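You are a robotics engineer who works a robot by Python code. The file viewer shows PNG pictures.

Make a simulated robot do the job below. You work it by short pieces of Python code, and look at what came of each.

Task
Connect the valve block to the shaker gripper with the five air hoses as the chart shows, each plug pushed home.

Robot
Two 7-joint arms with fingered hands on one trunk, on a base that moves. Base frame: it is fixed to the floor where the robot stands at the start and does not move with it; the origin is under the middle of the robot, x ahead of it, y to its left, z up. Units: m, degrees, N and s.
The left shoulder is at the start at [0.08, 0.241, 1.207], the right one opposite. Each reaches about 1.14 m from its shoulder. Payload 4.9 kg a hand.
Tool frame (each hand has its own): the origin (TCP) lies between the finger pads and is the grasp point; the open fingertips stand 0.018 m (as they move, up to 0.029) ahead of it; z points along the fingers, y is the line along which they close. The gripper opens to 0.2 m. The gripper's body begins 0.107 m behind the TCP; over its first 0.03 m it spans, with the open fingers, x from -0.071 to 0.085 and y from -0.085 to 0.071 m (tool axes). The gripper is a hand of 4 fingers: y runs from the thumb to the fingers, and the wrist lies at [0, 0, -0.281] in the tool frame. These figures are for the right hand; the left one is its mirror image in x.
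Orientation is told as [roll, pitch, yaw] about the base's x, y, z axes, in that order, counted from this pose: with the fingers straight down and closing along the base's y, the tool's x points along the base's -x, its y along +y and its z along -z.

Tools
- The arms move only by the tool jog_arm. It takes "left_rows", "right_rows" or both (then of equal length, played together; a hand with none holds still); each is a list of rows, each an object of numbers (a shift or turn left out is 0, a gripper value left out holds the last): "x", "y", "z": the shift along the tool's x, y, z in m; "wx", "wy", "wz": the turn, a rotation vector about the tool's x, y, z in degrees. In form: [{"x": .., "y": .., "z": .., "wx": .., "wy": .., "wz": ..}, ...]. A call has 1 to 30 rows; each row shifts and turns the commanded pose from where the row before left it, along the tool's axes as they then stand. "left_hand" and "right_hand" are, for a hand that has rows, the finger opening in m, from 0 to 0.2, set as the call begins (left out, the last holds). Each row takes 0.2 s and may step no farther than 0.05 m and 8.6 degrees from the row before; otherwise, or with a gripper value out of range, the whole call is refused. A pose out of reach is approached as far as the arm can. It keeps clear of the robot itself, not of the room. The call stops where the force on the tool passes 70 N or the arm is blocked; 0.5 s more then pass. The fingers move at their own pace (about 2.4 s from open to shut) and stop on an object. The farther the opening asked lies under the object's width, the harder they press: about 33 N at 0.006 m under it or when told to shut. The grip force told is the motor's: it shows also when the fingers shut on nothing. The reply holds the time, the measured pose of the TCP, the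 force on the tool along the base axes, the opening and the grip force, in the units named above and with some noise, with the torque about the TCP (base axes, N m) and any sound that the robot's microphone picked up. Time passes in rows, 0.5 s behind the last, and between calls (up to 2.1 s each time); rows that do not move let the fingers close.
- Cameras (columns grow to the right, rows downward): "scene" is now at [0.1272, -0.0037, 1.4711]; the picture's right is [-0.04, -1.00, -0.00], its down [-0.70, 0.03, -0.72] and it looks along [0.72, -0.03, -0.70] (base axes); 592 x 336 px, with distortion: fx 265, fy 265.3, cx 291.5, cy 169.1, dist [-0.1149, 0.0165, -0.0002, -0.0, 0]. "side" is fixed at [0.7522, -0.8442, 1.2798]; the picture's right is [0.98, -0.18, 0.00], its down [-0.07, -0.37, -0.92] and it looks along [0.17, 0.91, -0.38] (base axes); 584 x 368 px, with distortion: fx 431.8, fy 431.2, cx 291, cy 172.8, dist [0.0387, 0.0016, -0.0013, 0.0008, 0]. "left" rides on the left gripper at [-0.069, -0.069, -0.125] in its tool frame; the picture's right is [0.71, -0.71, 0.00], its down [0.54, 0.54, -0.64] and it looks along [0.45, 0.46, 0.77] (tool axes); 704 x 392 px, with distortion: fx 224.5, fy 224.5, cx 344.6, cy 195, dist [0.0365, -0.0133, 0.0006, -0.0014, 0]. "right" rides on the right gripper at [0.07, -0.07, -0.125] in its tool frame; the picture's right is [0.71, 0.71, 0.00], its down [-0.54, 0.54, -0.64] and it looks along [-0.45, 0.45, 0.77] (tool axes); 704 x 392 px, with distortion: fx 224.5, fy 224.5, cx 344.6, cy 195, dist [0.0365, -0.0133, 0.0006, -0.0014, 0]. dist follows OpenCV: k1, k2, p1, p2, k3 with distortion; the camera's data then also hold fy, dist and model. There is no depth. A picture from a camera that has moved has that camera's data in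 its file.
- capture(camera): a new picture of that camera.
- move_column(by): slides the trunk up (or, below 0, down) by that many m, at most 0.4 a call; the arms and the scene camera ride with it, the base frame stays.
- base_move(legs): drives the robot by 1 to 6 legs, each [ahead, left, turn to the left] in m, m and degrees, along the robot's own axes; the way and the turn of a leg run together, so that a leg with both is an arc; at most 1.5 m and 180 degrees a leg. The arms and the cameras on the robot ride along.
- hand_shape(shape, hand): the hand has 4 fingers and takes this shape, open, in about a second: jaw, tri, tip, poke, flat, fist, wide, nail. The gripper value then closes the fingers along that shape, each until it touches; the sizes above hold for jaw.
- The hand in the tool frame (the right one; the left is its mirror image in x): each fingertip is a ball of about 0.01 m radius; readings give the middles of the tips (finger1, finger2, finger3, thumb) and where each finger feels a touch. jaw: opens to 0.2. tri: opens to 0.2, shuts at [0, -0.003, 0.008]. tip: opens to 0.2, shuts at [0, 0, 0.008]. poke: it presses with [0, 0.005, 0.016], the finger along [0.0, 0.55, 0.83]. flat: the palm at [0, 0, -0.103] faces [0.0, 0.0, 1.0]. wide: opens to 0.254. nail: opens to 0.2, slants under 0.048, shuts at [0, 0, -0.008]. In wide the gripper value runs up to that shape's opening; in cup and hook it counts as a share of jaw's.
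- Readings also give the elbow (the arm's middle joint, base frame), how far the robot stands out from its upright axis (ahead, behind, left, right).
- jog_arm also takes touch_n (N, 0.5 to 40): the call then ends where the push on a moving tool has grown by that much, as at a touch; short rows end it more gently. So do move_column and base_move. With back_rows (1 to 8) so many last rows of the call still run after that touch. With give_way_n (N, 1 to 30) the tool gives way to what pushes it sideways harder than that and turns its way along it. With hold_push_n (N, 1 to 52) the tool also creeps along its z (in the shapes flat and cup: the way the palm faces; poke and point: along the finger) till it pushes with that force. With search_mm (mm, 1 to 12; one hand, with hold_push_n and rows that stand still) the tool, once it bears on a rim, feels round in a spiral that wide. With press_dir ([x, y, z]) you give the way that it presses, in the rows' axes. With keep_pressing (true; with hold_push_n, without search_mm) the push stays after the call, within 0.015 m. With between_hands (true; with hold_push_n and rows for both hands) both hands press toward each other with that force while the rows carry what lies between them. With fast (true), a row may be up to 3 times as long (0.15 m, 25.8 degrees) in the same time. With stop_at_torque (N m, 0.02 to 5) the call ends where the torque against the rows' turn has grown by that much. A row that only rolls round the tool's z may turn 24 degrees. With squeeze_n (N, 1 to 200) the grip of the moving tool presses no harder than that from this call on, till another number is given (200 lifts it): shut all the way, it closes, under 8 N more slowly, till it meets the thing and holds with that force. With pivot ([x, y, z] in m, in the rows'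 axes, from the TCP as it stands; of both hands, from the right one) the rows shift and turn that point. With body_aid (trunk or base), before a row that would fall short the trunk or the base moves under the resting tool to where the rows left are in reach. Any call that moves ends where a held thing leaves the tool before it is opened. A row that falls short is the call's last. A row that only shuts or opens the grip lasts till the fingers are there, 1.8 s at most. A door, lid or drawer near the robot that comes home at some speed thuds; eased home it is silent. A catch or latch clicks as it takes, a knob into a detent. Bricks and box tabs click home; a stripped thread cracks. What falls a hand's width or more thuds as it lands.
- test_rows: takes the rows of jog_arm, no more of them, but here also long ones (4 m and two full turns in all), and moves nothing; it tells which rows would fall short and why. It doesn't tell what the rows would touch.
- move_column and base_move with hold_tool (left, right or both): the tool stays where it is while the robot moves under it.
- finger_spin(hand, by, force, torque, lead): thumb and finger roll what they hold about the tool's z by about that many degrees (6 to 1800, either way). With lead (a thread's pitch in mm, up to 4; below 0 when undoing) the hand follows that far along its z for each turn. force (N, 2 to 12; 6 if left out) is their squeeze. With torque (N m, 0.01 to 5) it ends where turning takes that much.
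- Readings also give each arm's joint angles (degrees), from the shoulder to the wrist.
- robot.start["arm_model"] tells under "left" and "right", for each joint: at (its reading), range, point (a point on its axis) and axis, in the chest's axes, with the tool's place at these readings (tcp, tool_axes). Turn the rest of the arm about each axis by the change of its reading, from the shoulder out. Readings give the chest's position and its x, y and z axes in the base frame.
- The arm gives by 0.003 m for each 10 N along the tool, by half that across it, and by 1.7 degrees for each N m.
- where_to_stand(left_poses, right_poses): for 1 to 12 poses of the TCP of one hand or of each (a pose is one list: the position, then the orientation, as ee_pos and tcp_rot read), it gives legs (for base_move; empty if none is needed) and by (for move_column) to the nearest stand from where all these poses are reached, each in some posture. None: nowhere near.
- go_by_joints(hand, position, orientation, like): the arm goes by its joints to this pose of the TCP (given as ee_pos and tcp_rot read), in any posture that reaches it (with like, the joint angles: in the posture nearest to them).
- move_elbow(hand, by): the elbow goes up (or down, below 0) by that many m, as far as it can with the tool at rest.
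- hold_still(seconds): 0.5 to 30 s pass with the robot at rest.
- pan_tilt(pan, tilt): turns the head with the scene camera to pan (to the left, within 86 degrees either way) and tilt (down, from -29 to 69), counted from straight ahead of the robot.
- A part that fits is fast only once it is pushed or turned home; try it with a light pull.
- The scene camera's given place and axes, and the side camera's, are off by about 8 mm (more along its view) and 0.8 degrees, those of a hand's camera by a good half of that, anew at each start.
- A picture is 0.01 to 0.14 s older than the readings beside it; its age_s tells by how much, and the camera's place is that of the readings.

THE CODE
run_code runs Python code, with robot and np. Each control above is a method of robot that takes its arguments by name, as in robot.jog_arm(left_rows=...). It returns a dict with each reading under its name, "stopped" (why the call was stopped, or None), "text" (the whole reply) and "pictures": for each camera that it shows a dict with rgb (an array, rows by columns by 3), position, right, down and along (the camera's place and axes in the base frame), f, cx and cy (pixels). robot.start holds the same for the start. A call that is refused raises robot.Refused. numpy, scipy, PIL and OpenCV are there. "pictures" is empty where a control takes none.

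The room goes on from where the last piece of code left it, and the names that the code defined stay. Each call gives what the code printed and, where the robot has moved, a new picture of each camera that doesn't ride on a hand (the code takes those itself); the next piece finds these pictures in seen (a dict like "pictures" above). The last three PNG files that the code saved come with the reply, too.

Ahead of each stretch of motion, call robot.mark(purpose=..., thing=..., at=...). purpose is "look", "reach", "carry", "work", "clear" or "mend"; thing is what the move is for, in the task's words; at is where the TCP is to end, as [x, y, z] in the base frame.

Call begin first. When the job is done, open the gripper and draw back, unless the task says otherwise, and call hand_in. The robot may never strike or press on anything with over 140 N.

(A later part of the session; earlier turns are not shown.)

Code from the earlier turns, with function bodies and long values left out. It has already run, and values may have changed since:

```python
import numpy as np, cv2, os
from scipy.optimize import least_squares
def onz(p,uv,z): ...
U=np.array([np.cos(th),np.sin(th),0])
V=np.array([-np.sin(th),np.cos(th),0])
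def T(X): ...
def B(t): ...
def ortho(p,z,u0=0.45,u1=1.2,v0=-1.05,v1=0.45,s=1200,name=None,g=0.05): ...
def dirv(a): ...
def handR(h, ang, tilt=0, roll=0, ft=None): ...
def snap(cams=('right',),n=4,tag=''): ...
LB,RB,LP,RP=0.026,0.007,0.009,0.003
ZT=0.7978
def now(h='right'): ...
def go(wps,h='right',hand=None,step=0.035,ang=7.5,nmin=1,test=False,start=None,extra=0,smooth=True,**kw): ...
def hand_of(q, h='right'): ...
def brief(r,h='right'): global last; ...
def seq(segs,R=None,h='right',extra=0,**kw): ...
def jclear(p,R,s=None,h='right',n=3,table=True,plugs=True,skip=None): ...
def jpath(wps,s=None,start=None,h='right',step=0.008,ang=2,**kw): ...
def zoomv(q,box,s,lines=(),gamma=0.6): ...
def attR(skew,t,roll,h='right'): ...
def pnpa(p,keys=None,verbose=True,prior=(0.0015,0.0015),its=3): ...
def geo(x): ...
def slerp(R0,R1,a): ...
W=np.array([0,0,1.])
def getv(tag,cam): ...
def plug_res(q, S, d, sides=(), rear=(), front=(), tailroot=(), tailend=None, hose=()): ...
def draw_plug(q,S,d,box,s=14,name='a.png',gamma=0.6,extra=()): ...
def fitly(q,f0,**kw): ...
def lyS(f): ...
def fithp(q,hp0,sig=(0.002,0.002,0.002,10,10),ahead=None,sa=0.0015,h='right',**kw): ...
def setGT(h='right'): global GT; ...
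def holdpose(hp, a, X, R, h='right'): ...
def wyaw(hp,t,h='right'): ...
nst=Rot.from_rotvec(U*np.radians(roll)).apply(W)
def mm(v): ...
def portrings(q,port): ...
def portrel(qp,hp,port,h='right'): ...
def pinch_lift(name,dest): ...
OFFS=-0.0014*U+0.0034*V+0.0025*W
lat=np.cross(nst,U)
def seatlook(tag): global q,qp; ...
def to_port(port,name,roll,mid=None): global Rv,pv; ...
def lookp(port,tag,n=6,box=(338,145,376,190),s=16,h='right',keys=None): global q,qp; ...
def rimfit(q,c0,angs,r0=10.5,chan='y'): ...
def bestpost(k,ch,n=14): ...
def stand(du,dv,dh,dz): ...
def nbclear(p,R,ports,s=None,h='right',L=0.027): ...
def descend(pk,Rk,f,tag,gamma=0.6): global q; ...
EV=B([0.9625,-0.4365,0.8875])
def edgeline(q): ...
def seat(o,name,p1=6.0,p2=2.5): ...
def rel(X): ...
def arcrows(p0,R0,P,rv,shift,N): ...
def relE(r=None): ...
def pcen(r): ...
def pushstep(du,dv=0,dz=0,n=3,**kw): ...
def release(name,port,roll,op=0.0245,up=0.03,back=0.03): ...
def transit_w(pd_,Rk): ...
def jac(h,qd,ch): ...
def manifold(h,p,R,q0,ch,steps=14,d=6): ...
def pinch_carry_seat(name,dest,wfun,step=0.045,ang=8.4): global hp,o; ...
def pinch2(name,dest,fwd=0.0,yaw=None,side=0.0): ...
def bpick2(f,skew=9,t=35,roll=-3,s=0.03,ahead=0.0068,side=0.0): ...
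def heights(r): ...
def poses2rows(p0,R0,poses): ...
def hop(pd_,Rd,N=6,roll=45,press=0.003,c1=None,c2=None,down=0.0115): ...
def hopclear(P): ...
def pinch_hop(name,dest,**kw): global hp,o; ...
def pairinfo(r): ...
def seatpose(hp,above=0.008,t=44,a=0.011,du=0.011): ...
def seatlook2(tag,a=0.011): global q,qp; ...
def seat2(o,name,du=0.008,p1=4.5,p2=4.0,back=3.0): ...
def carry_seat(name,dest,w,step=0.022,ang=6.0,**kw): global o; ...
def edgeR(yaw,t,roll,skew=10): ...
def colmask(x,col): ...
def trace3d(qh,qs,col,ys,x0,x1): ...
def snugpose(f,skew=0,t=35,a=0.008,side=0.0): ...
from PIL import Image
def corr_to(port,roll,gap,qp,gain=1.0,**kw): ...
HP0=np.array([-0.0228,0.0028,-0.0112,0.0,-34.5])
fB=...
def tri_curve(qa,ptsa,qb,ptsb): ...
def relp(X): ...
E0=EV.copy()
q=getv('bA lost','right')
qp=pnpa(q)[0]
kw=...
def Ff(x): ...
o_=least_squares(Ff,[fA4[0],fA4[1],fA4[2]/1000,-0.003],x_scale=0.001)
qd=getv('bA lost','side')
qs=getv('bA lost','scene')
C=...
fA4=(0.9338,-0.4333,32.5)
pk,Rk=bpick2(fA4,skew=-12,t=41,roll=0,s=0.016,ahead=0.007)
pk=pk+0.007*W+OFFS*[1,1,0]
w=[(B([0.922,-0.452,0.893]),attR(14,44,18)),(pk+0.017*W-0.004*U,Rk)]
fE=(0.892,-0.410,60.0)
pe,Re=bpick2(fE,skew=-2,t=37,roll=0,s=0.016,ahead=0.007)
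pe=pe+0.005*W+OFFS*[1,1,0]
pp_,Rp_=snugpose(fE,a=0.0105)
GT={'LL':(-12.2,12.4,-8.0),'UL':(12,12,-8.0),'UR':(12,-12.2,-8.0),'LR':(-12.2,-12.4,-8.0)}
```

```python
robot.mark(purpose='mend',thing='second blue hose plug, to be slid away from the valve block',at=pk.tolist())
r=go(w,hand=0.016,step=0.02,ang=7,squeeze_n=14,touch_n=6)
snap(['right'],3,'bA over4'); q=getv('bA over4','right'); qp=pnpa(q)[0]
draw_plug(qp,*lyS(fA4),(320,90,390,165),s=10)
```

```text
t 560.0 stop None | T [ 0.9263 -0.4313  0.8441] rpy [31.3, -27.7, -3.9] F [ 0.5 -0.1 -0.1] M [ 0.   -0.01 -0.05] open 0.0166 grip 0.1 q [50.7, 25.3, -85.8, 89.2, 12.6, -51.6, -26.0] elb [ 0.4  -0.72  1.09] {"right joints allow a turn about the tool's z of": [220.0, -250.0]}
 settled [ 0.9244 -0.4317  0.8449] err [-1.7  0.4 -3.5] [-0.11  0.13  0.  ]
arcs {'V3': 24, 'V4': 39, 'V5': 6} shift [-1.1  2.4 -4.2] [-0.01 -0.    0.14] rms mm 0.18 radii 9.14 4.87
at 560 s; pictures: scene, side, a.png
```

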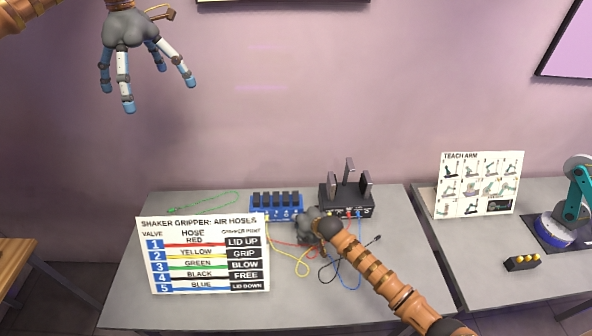

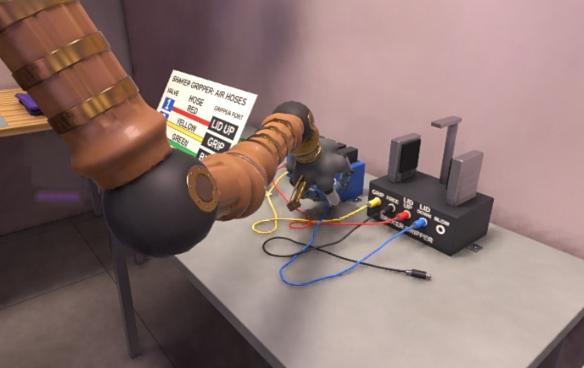

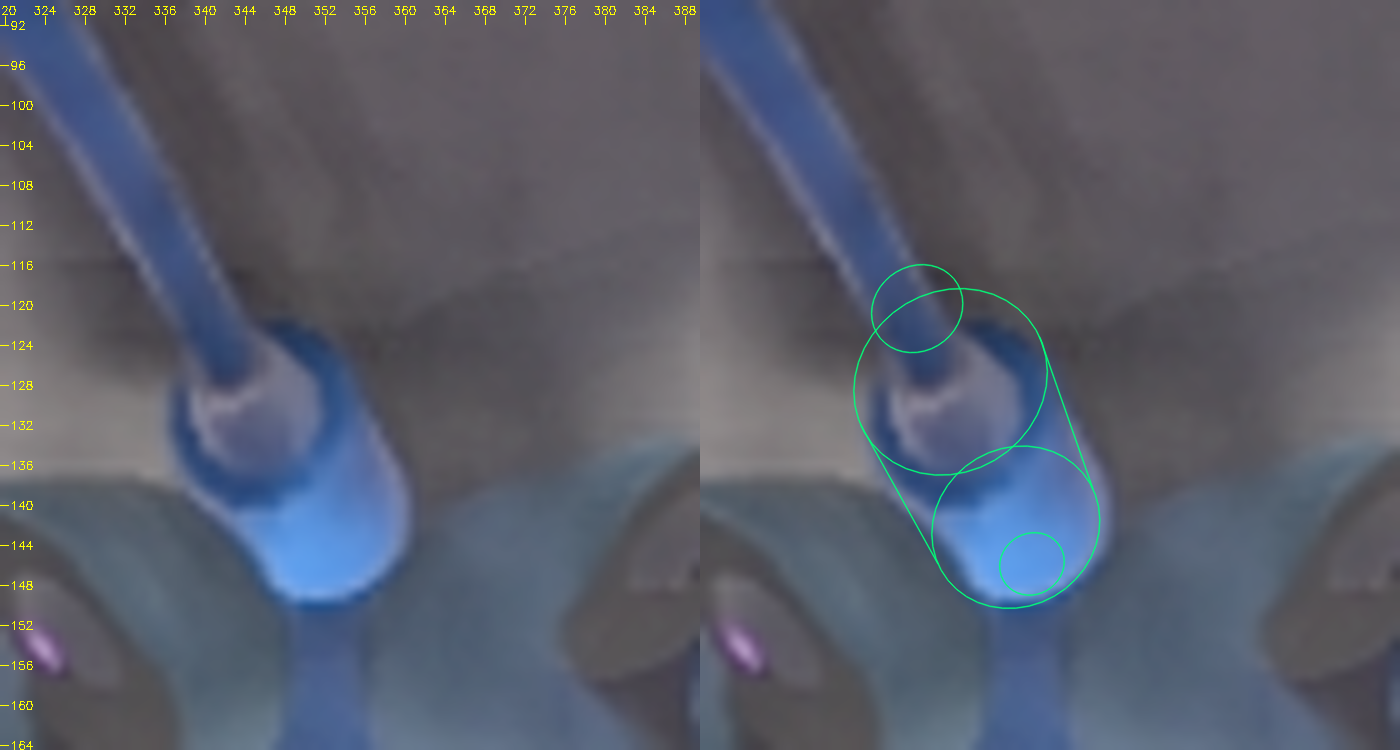

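```python
pm,Rm=hand_of(qp); pt,Rt=bpick2((0.9343,-0.4328,32.5),skew=-12,t=41,roll=0,s=0.016,ahead=0.0075)
dl=np.array(mm(pt-pm),float); print(dl)
r=seq([((dl[0],dl[1],-5),2),((0,0,-16),5)],touch_n=2.5)
pairinfo(r)
snap(('right',),2,'bA sad3'); q=getv('bA sad3','right')
Image.fromarray(zoomv(q,(300,100,410,190),9)).save('b.png')
```

```text
[  6.2734  -1.4231 -19.794 ]
t 561.9 T [ 0.9337 -0.4345  0.8313] [31.3, -27.7, -3.9] F [-0.6 -0.   1.1] M [-0.05  0.01  0.03] open 0.0164 grip 0.1 stop stopped in row 7 (right hand): the force on the tool changed by as much as was asked; the commanded pose now lies on the row's line, as far along as the tool got heard None
   touch [None, None, None, [8.2, -15.9, 12.6]] tips [[18.2, -0.1, 8.0], [0.0, 17.0, 8.3], [-17.2, -0.1, 7.9], [0.0, -17.7, 7.6]]
[[-12.9, 12.8, -8.0], [12.0, 12.0, -8.3], [12.1, -12.2, -7.9], [-12.5, -12.5, -7.6]] [None, None, None, [-17.0, -5.4, -12.6]] pair 25.3
at 562 s; pictures: scene, side, b.png
```

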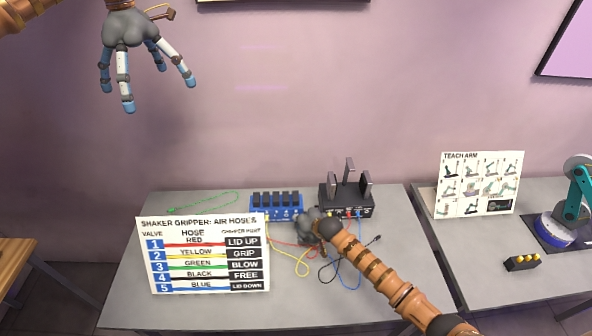

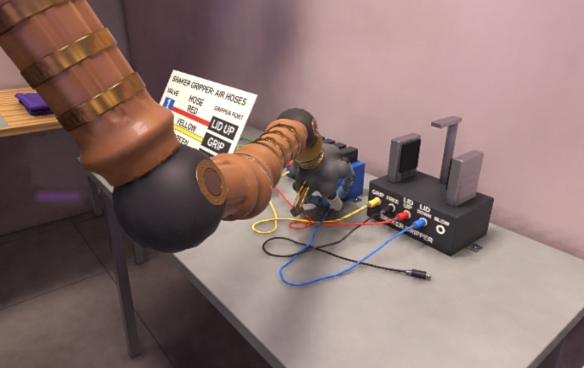

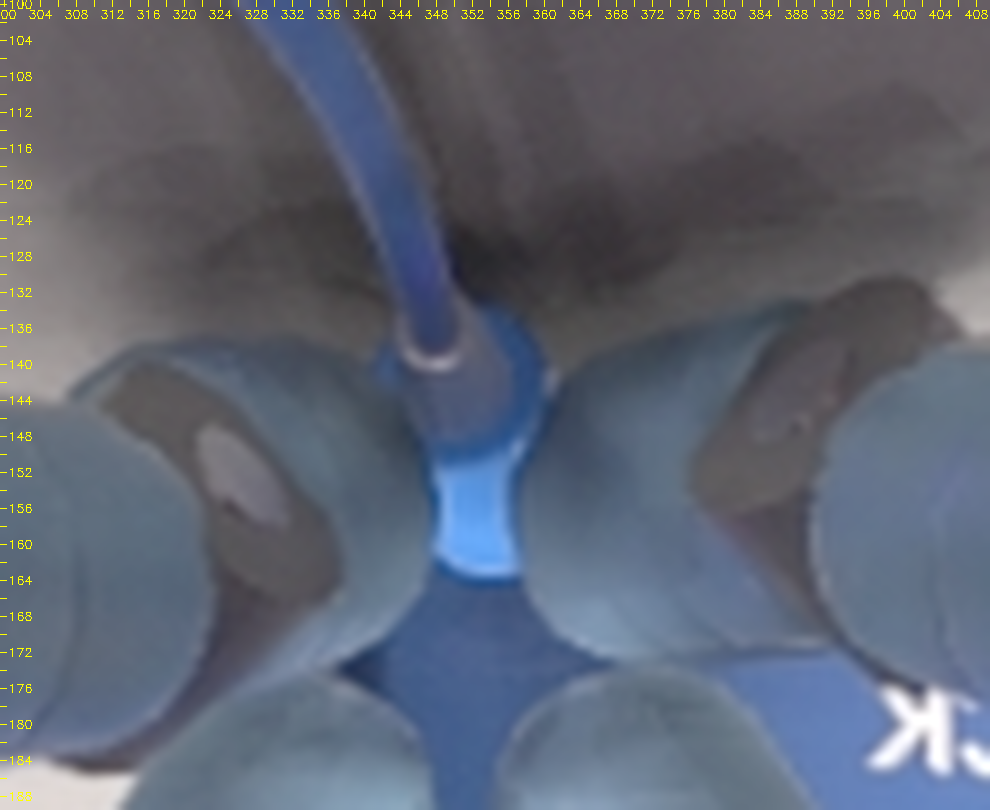

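```python
p1,R1=now('right')
fE=(0.897,-0.409,56.0)
pe,Re=bpick2(fE,skew=-3,t=37,roll=0,s=0.016,ahead=0.006); pe=pe+OFFS*[1,1,0]; pe[2]=p1[2]-0.001
r=go([(p1+B([-0.001,0.001,0]),R1),(p1+0.45*(pe-p1)+B([0.001,0.002,0]),slerp(R1,Re,0.38)),(pe,Re)],step=0.007,ang=4,hold_push_n=2.5,press_dir=(R1.T@(-W)).tolist())
pairinfo(r)
snap(('right',),3,'bA sad4'); q=getv('bA sad4','right')
Image.fromarray(zoomv(q,(300,100,410,190),9)).save('b.png')
Image.fromarray(cv2.resize(q['rgb'],None,fx=2,fy=2,interpolation=cv2.INTER_CUBIC)).save('c.png')
```

```text
t 564.6 stop None | T [ 0.8958 -0.4087  0.8294] rpy [28.3, -25.2, 29.8] F [ 0.5 -0.4  3. ] M [-0.01  0.   -0.02] open 0.0163 grip 0.1 q [49.1, 42.5, -97.7, 83.4, 52.1, -43.4, -60.1] elb [ 0.48 -0.79  1.16] {'right_touch': [[0.0156, -0.0071, 0.0121], None, None, [0.0067, -0.0156, 0.0115]], "right joints allow a turn about the tool's z of": [260.0, -250.0]}
 settled [ 0.8954 -0.4097  0.8312] err [ 1.4 -1.4  0.3] [ 0.32  0.06 -0.21]
[[-12.9, 12.8, -8.0], [12.0, 12.0, -8.3], [12.1, -12.2, -7.9], [-12.5, -12.5, -7.6]] [[-16.1, 6.0, -12.1], None, None, [-15.8, -6.3, -11.5]] pair 25.3
at 565 s; pictures: scene, side, b.png, c.png
```

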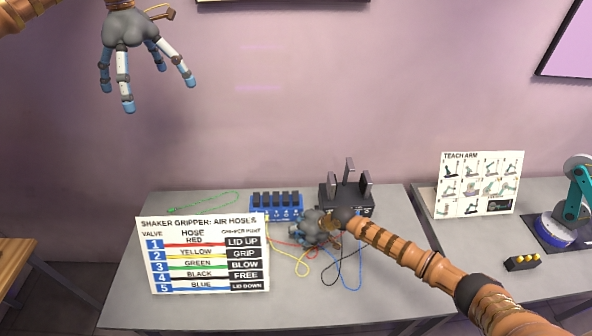

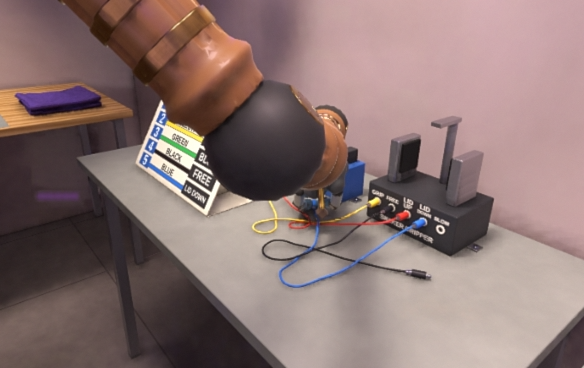

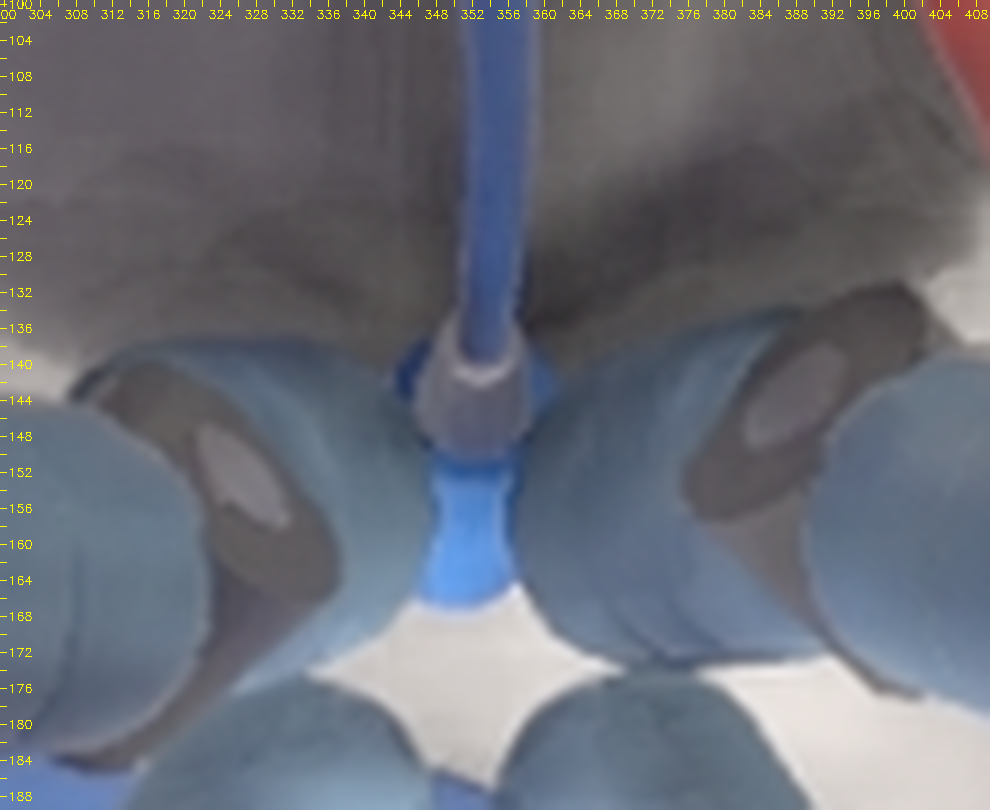

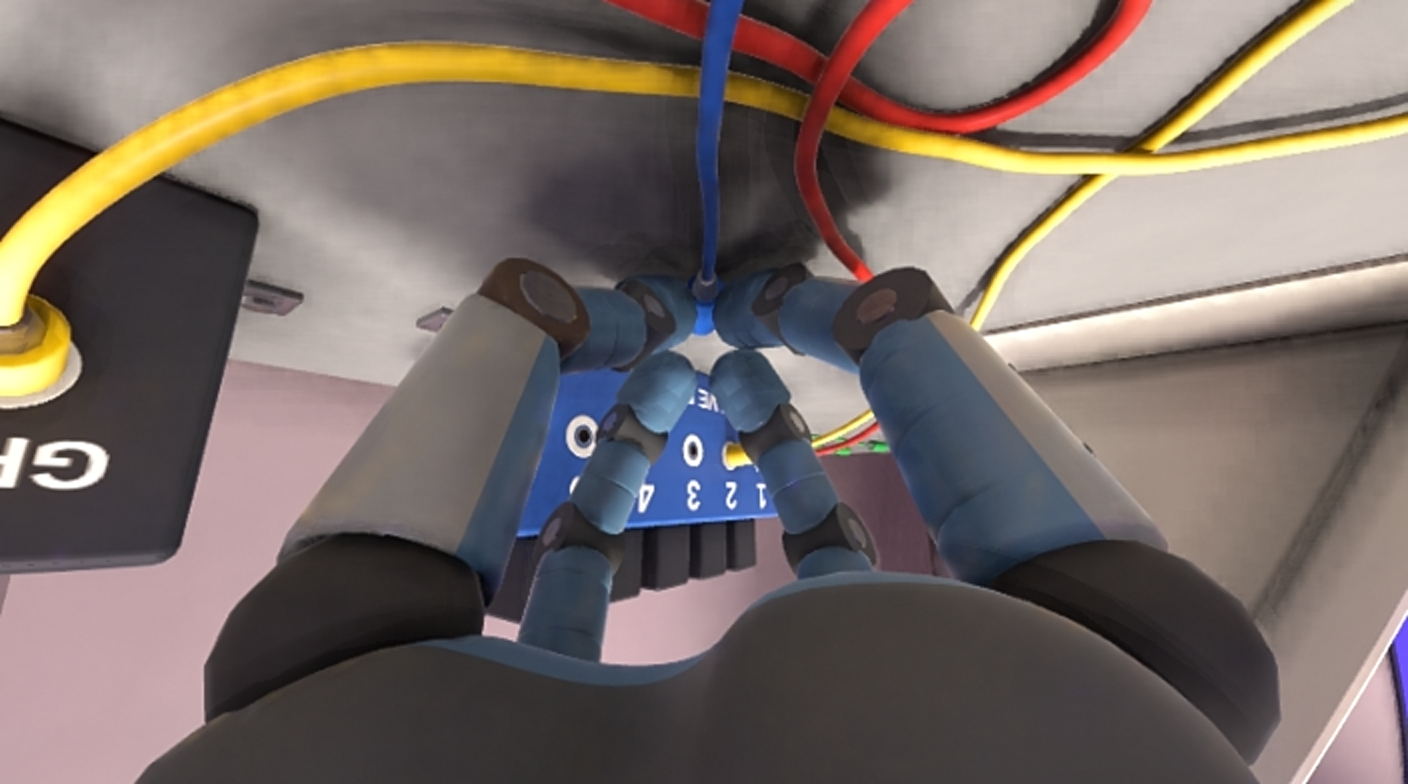

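```python
fA5=fitly(q,(0.897,-0.408,52),rear=[(343.6,141.5),(345.3,137.6),(359.3,138.5),(361.3,142),(352,151.8)],front=[(347,166),(351,167.2),(355.5,165.6)])
pk,Rk=snugpose(fA5,t=35,a=0.0105); print(T(pk))
GT={'LL':(-14.7,14.7,-8.0),'UL':(14.7,14.7,-8.0),'UR':(14.7,-14.7,-8.0),'LR':(-14.7,-14.7,-8.0)}
print(jclear(pk,Rk,None,n=4))
robot.mark(purpose='reach',thing='second blue hose plug',at=pk.tolist())
r=go([(now('right')[0]+0.005*W,now('right')[1]),(pk+0.011*W,Rk)],hand=0.023,step=0.004,ang=3)
snap(['right'],3,'bA over5'); q=getv('bA over5','right')
draw_plug(q,*lyS(fA5),(325,105,385,175),s=10)
```

```text
fit [ 0.8984 -0.4056 52.1448] res [-0.55  0.32 -0.18 -0.32 -1.64  0.57  0.91  0.5 ]
[ 0.9015 -0.4016  0.8253]
[(-0.2, 'table', 'LL2'), (8.6, 'valve', 'UR0'), (22.4, 'sol5', 'UR0'), (41.1, 'sol4', 'UR1')]
t 566.0 stop None | T [ 0.9012 -0.3998  0.8352] rpy [26.5, -23.9, 30.2] F [-0.5 -0.2  0.7] M [-0.    0.01 -0.01] open 0.0229 grip 0.1 q [46.0, 43.4, -96.1, 83.0, 50.7, -46.0, -57.0] elb [ 0.49 -0.79  1.16] {"right joints allow a turn about the tool's z of": [260.0, -240.0]}
 settled [ 0.9013 -0.402   0.8345] err [-0.2 -0.4 -1.8] [ 0.08 -0.03  0.39]
at 566 s; pictures: scene, side, a.png
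```

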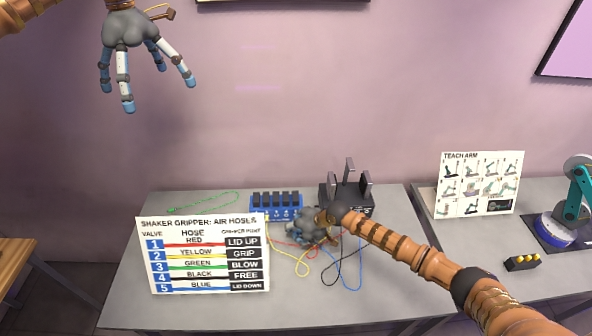

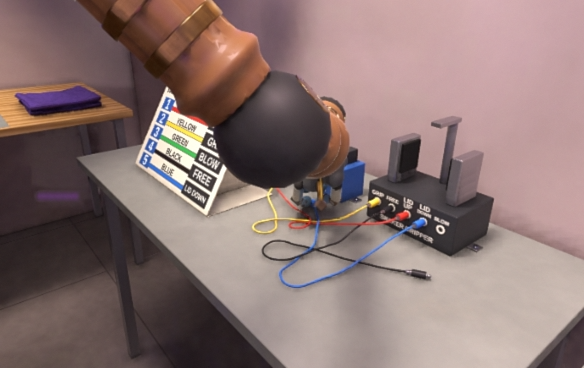

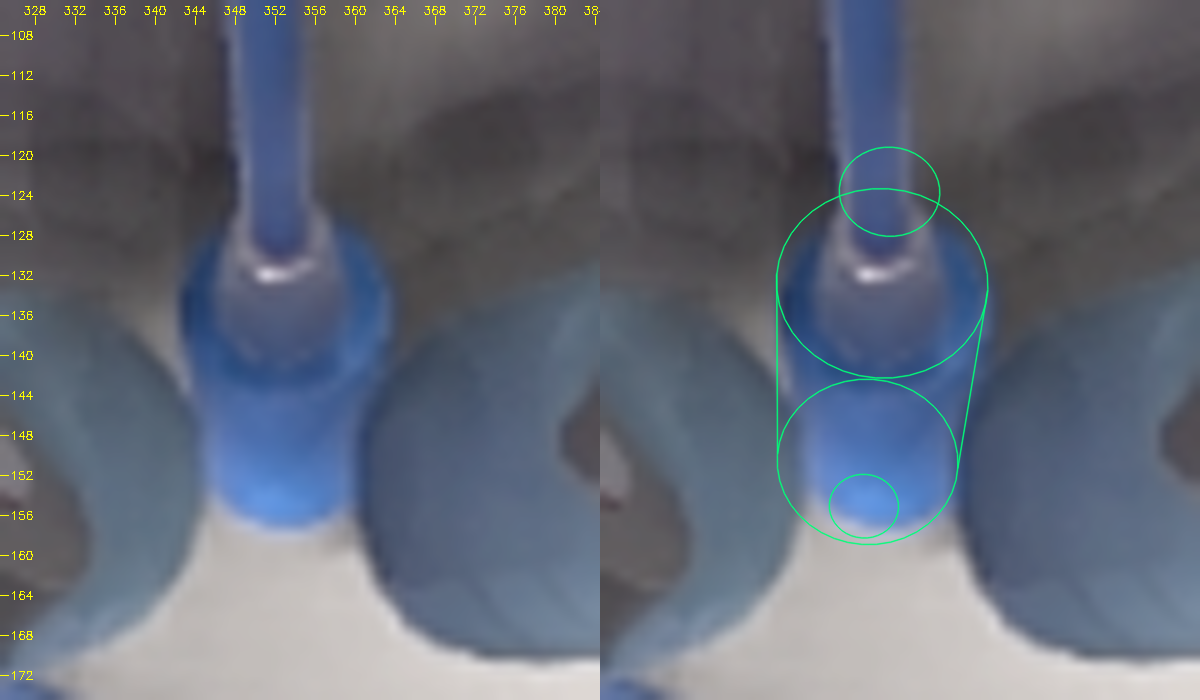

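```python
def fitfree(q,f0,**kw):
    def Ff(x):
        d=dirv(x[2]*1000)*np.cos(x[3]*20)+W*np.sin(x[3]*20); C=B([x[0],x[1],ZT+RB+abs(np.sin(x[3]*20))*LB/2])
        return plug_res(q,C-d*LB/2,d,**kw)
    o_=least_squares(Ff,[f0[0],f0[1],f0[2]/1000,-0.003],x_scale=0.001); print(np.round(o_.x[:2],4),'yaw %.1f pitch %.1f'%(o_.x[2]*1000,np.degrees(o_.x[3]*20)),np.round(o_.fun,2))
    return (o_.x[0],o_.x[1],o_.x[2]*1000)
fA6=fitfree(q,fA5,rear=[(342.4,134.5),(363.6,135),(345,127.8),(360.7,127.8),(346,141.5),(353,143.8),(360,141.3)],front=[(347.3,155.5),(352.5,157.4),(357.5,156)],tailend=(352.2,127.3))
pk,Rk=snugpose(fA6,t=35,a=0.0105); print(np.round(T(pk-hand_of(q)[0])*1000,1))
for t_,kw in (('bB over2',dict(rear=[(342.3,130.5),(362.6,130.5),(345,124.3),(359.7,124.3),(346,137.3),(352.3,139.7),(359,137.2)],front=[(346.3,155),(351.3,156.8),(356.5,155.4)],tailend=(353.2,122))),):
    q_=getv(t_,'right'); f_=fitfree(q_,fB,**kw); print(np.round(T(snugpose(f_,t=35,a=0.0105)[0]-hand_of(q_)[0])*1000,1))
```

```text
[ 0.8961 -0.4075] yaw 55.3 pitch -5.8 [-0.1   0.34  0.07  0.   -0.47 -0.56 -0.18  0.2   0.15 -0.13  0.36 -0.75]
[-2.3 -1.3 -9.2]
[ 0.7899 -0.643 ] yaw 88.5 pitch 0.9 [ 0.12  0.04  0.41  0.3  -0.3  -0.13 -0.46  0.03  0.25  0.22 -0.16 -0.83]
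[ -0.1   2.3 -12. ]
at 566 s; pictures: none, as the robot has not moved
```

```python
r=seq([((-2.2,-1.6,-2),1,(0,0,2.0)),((0,0,-12.5),4)],extra=0); pairinfo(r)
snap(['right'],1,'bA s2')
r=seq([((0,0,0),2),((0,0,2.5),3)],right_hand=0.012,squeeze_n=5); pairinfo(r)
snap(['right'],1,'bA p2')
robot.mark(purpose='carry',thing='second blue hose plug to valve 5',at=(now('right')[0]+0.011*W).tolist())
r=seq([((0,0,4),3),((0,0,7),2)]); pairinfo(r)
snap(['right'],2,'bA l2'); q=getv('bA l2','right')
Image.fromarray(np.hstack([zoomv(getv(t_,'right'),(332,125,380,184),11) for t_ in ('bA s2','bA p2','bA l2')])).save('a.png')
```

```text
t 567.4 T [ 0.9004 -0.404   0.8243] [26.3, -23.9, 31.9] F [-0.2 -1.  11.8] M [-0.1  -0.02  0.03] open 0.0246 grip 0.0 stop None heard None
   touch [[19.1, -4.0, 13.9], None, None, [6.1, -18.2, 14.8]] tips [[19.8, 2.0, 7.4], [-0.2, 21.9, 7.9], [-21.1, -0.2, 8.0], [0.4, -18.0, 6.0]]
[[-12.6, 15.4, -7.4], [15.6, 15.3, -7.9], [14.8, -15.1, -8.0], [-13.0, -12.4, -6.0]] [[-16.3, 10.7, -13.9], None, None, [-17.2, -8.6, -14.8]] pair 27.9
t 568.6 T [ 0.8987 -0.404   0.8229] [26.2, -24.0, 31.9] F [-0.7 -0.9  4.1] M [-0.07 -0.01 -0.01] open 0.0223 grip 5.0 stop None heard None
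   touch [[14.2, -3.9, 8.9], None, None, [6.2, -14.3, 12.0]] tips [[19.3, 2.8, 7.9], [0.0, 12.8, 5.1], [-12.9, 0.0, 5.2], [-0.5, -17.5, 5.4]]
[[-11.7, 15.6, -7.9], [9.1, 9.1, -5.1], [9.1, -9.1, -5.2], [-12.0, -12.7, -5.4]] [[-12.8, 7.3, -8.9], None, None, [-14.5, -5.7, -12.0]] pair 28.5
t 570.0 T [ 0.8982 -0.4024  0.8342] [26.3, -23.7, 31.9] F [ 0.4  0.3 -0.8] M [-0.06  0.02  0.  ] open 0.0233 grip 2.9 stop None heard None
   touch [[15.3, -5.7, 8.8], None, None, [5.2, -14.9, 8.6]] tips [[18.8, 0.1, 6.6], [-0.5, 15.2, 5.9], [-13.7, -0.4, 5.5], [0.4, -19.7, 6.4]]
[[-13.2, 13.4, -6.6], [11.1, 10.4, -5.9], [9.4, -10.0, -5.5], [-14.2, -13.6, -6.4]] [[-14.8, 6.8, -8.8], None, None, [-14.2, -6.9, -8.6]] pair 27.0
at 570 s; pictures: scene, side, a.png
```

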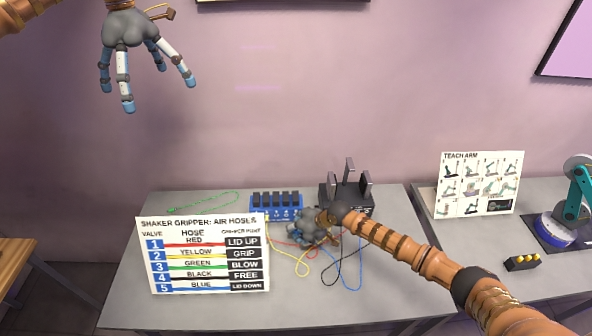

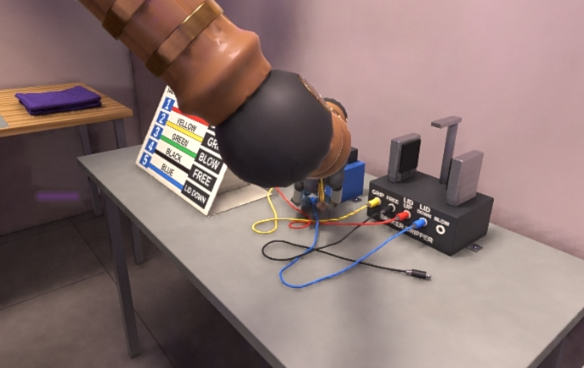

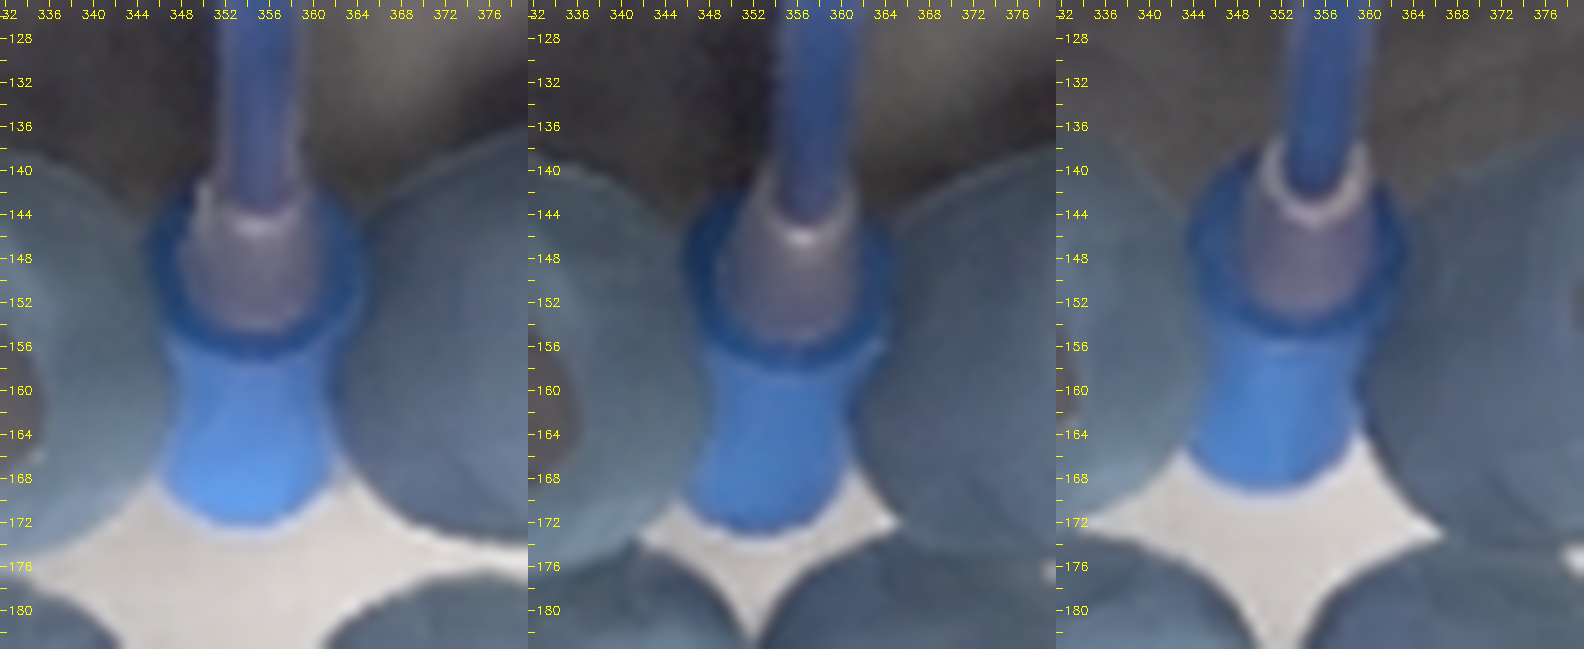

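```python
setGT()
hp=fithp(q,HP0,ahead=0.007,sa=0.003,rear=[(343.4,146.5),(363.5,146.5),(346,140.2),(361,140.5),(347.5,153.5),(354,155.6),(360,153.5)],front=[(345,167.3),(350.5,169.3),(356,167.8)])
def setseat(E,roll):
    global E0,nst,lat,SR
    E0=E.copy(); SR=roll; a=np.radians(roll); nst=-V*np.sin(a)+W*np.cos(a); lat=V*np.cos(a)+W*np.sin(a)
def seatpose2(hp,above=0.008,t=47,a=0.011,du=0.011,yaw=0):
    R=attR(yaw-wyaw(hp,t)[0],t,SR)
    return holdpose(hp,a,E0+du*U+OFFS+(RB+above)*nst,R)
for roll,yaw in ((45,0),(30,0),(30,10),(25,10),(30,15)):
    setseat(EV,roll); print(roll,yaw)
    for ab in (0.008,-0.007):
        ps,Rs_=seatpose2(hp,above=ab,yaw=yaw,du=0.010); print('   ',jclear(ps,Rs_,None,n=3))
```

```text
hp [-23.6   0.9 -10.9  -3.4 -35.5] sd [0.8 0.2 1.5 1.2 0.7] | pinch ahead of shoulder 5.5, axis below tip line 9.3 | world yaw 51.3 pitch -0.5 rms 0.06
45 0
    [(13.3, 'valve', 'LR2'), (13.7, 'sol5', 'LL2'), (21.2, 'jawL', 'UR0')]
    [(1.9, 'valve', 'LR2'), (5.6, 'sol5', 'LL2'), (16.6, 'base', 'UR1')]
30 0
    [(8.2, 'sol5', 'LL2'), (13.7, 'valve', 'LR2'), (27.1, 'jawL', 'UR0')]
    [(2.6, 'valve', 'LR2'), (3.5, 'sol5', 'LL2'), (31.9, 'jawL', 'UR0')]
30 10
    [(10.5, 'sol5', 'LL2'), (14.1, 'valve', 'LR2'), (21.3, 'jawL', 'UR0')]
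    [(2.7, 'valve', 'LL2'), (5.6, 'sol5', 'UL2'), (26.9, 'jawL', 'UR0')]
25 10
    [(9.0, 'sol5', 'LL2'), (14.3, 'valve', 'LR2'), (25.7, 'jawL', 'UR0')]
    [(2.1, 'valve', 'LL2'), (2.6, 'sol5', 'UL2'), (30.8, 'jawL', 'UR0')]
30 15
    [(11.7, 'sol5', 'LL2'), (14.3, 'valve', 'LR2'), (19.1, 'jawL', 'UR0')]
    [(2.3, 'valve', 'LL2'), (5.2, 'sol5', 'UL2'), (25.2, 'jawL', 'UR0')]
at 570 s; pictures: none, as the robot has not moved
```

```python
setseat(EV,30)
ps,Rs_=seatpose2(hp,above=0.008,yaw=12,du=0.010); print(T(ps))
w=[(B([0.902,-0.412,0.860]),handR('right',51,42)),(B([0.924,-0.437,0.905]),attR(39,52,3)),(B([0.960,-0.455,0.931]),attR(25,52,13)),(ps,Rs_)]
c=jpath(w,None); print(c)
if c[0][0]>4:
    robot.mark(purpose='carry',thing='second blue hose plug to valve 5, by way of the block edge',at=ps.tolist())
    r=go(w,step=0.011,ang=4); pairinfo(r)
    o=seatlook2('bA seat pre2',a=0.008)
    Image.fromarray(cv2.resize(q['rgb'],None,fx=2,fy=2,interpolation=cv2.INTER_CUBIC)).save('b.png')
```

```text
[ 0.9686 -0.4527  0.922 ]
[(11.0, 'sol5', 'LL2', 1.0), (14.2, 'valve', 'LR2', 1.0), (16.8, 'table', 'LR2', 0.03), (20.4, 'jawL', 'UR0', 1.0), (26.9, 'base', 'LR1', 0.77)]
t 574.0 stop None | T [ 0.972  -0.4531  0.9211] rpy [59.4, -9.9, -20.3] F [ 0.2 -0.2 -0.2] M [0.04 0.03 0.02] open 0.0234 grip 3.2 q [58.4, 23.9, -80.4, 88.3, 44.0, -34.6, -35.2] elb [ 0.38 -0.74  1.08] {'right_touch': [[0.0147, -0.006, 0.0094], None, None, [0.0069, -0.0154, 0.0085]], "right joints allow a turn about the tool's z of": [230.0, -310.0]}
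 settled [ 0.9708 -0.452   0.9216] err [ 2.1  0.8 -0.4] [-0.23  0.13  0.25]
[[-13.2, 13.4, -6.6], [11.1, 10.4, -5.9], [9.4, -10.0, -5.5], [-14.2, -13.6, -6.4]] [[-14.6, 6.2, -9.4], None, None, [-15.8, -6.0, -8.5]] pair 27.0
arcs {'V3': 48, 'V4': 48, 'V5': 48} shift [-1.4  3.  -3.2] [-0.06 -0.08  0.18] rms mm 0.07 radii 9.18 4.94
pinch u 0.0084 above 0.0067 lateral 0.0003
at 574 s; pictures: scene, side, a.png, b.png
```

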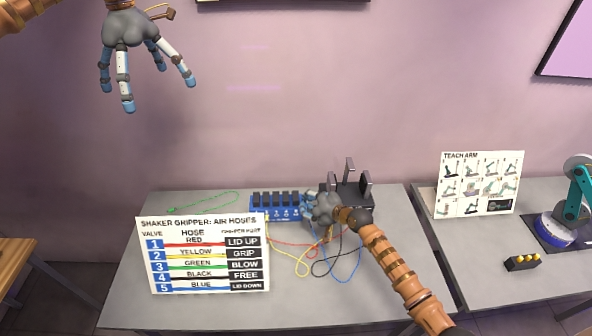

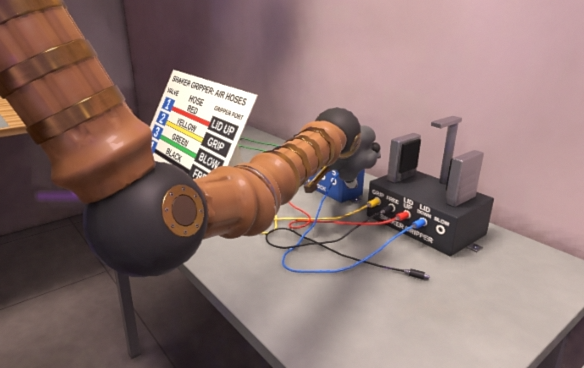

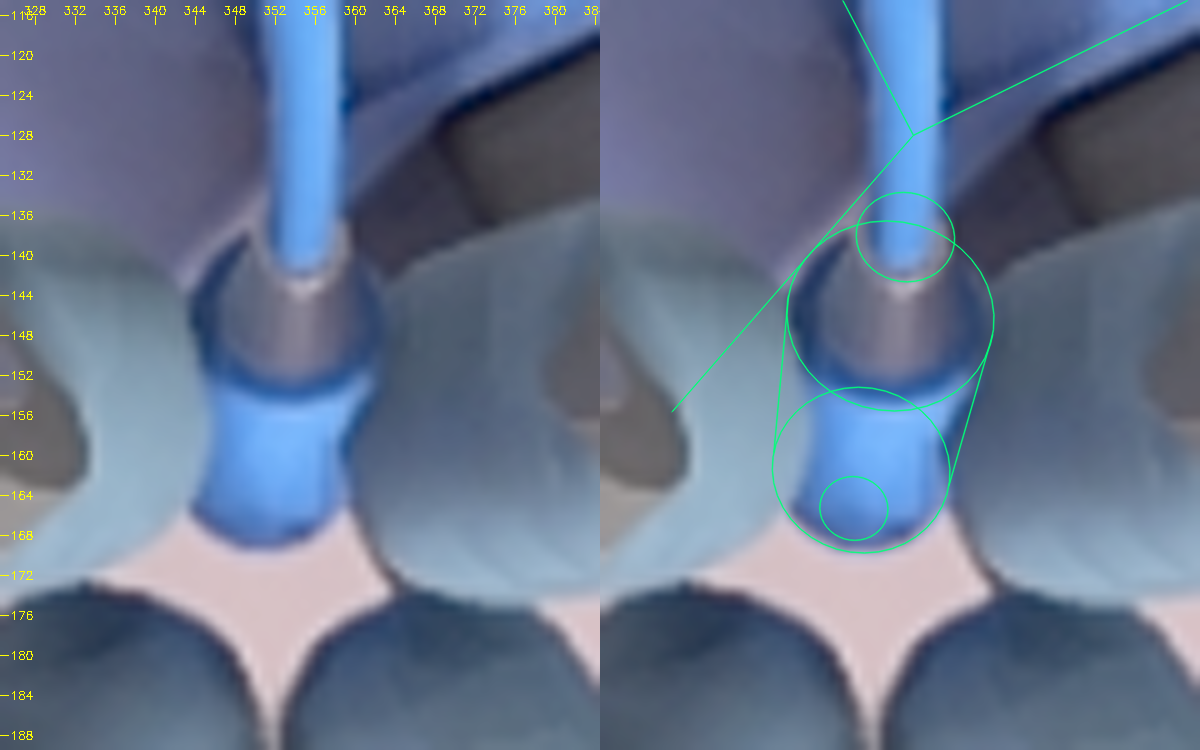

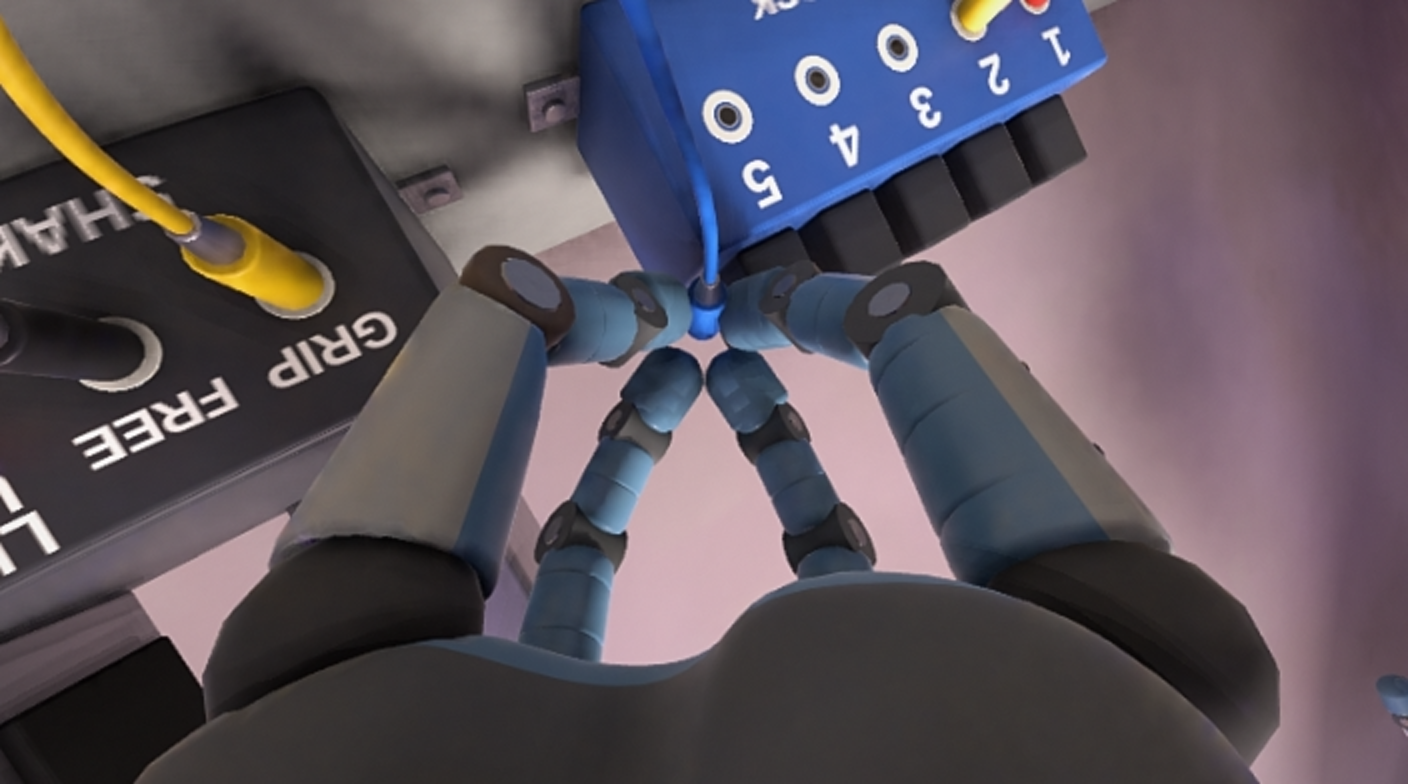

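```python
ok=seat2(o,'second blue',du=0.008,p1=4.5,p2=5.5,back=0.0); print(ok,'Fl %.1f'%np.dot(last['right_force'],lat))
snap(['right'],2,'bA seated'); Image.fromarray(zoomv(getv('bA seated','right'),(325,125,385,190),12)).save('b.png')
```

```text
t 575.0 T [ 0.9709 -0.4517  0.9179] [59.4, -10.0, -20.3] F [ 0.3 -0.9 -0.6] M [-0.01  0.02 -0.02] open 0.0223 grip 3.5 stop stopped in row 3 (right hand): the held thing left the tool; the commanded pose is now the measured one heard None
   touch [] tips [[17.5, 0.2, 5.4], [-0.5, 15.2, 5.9], [-13.7, -0.4, 5.5], [-0.1, -17.7, 6.2]]
[[-12.2, 12.5, -5.4], [11.1, 10.4, -5.9], [9.4, -10.0, -5.5], [-12.4, -12.6, -6.2]] [] Fn -0.0
CHECK
False Fl -1.1
at 575 s; pictures: scene, side, b.png
```

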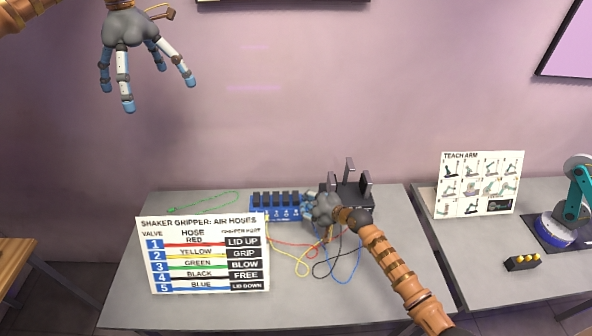

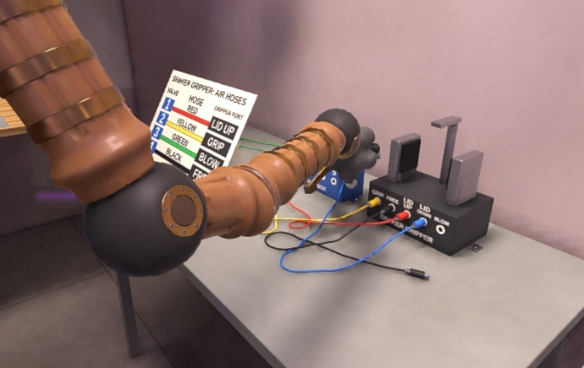

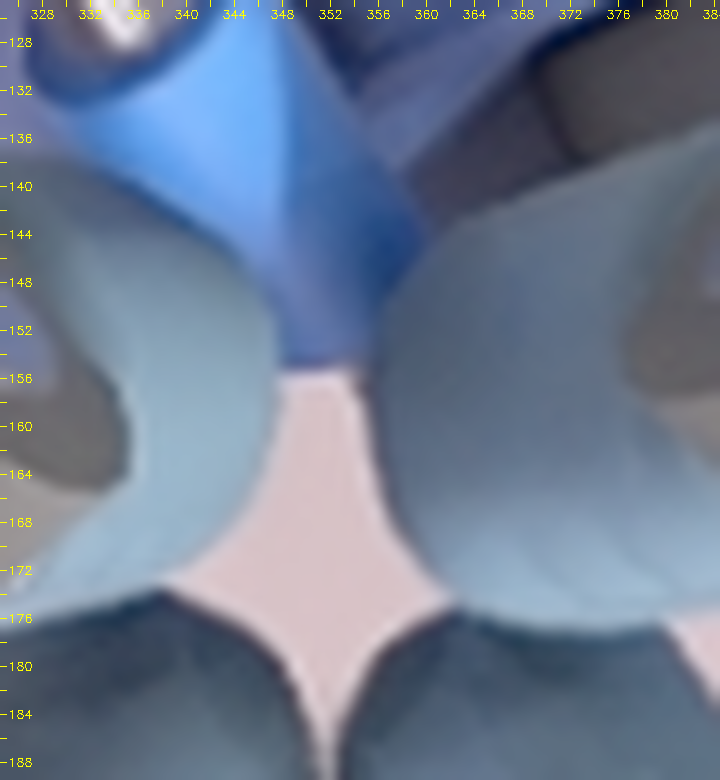

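```python
snap(['right','side','scene'],3,'bA slip'); q=getv('bA slip','right')
Image.fromarray(np.hstack([zoomv(getv('bA seated','right'),(300,80,400,190),8),zoomv(q,(300,80,400,190),8)])).save('a.png')
Image.fromarray(cv2.resize(q['rgb'],None,fx=2,fy=2,interpolation=cv2.INTER_CUBIC)).save('b.png')
Image.fromarray(zoomv(getv('bA slip','side'),(260,140,420,260),7)).save('c.png')
```

```text
at 576 s; pictures: a.png, b.png, c.png
```

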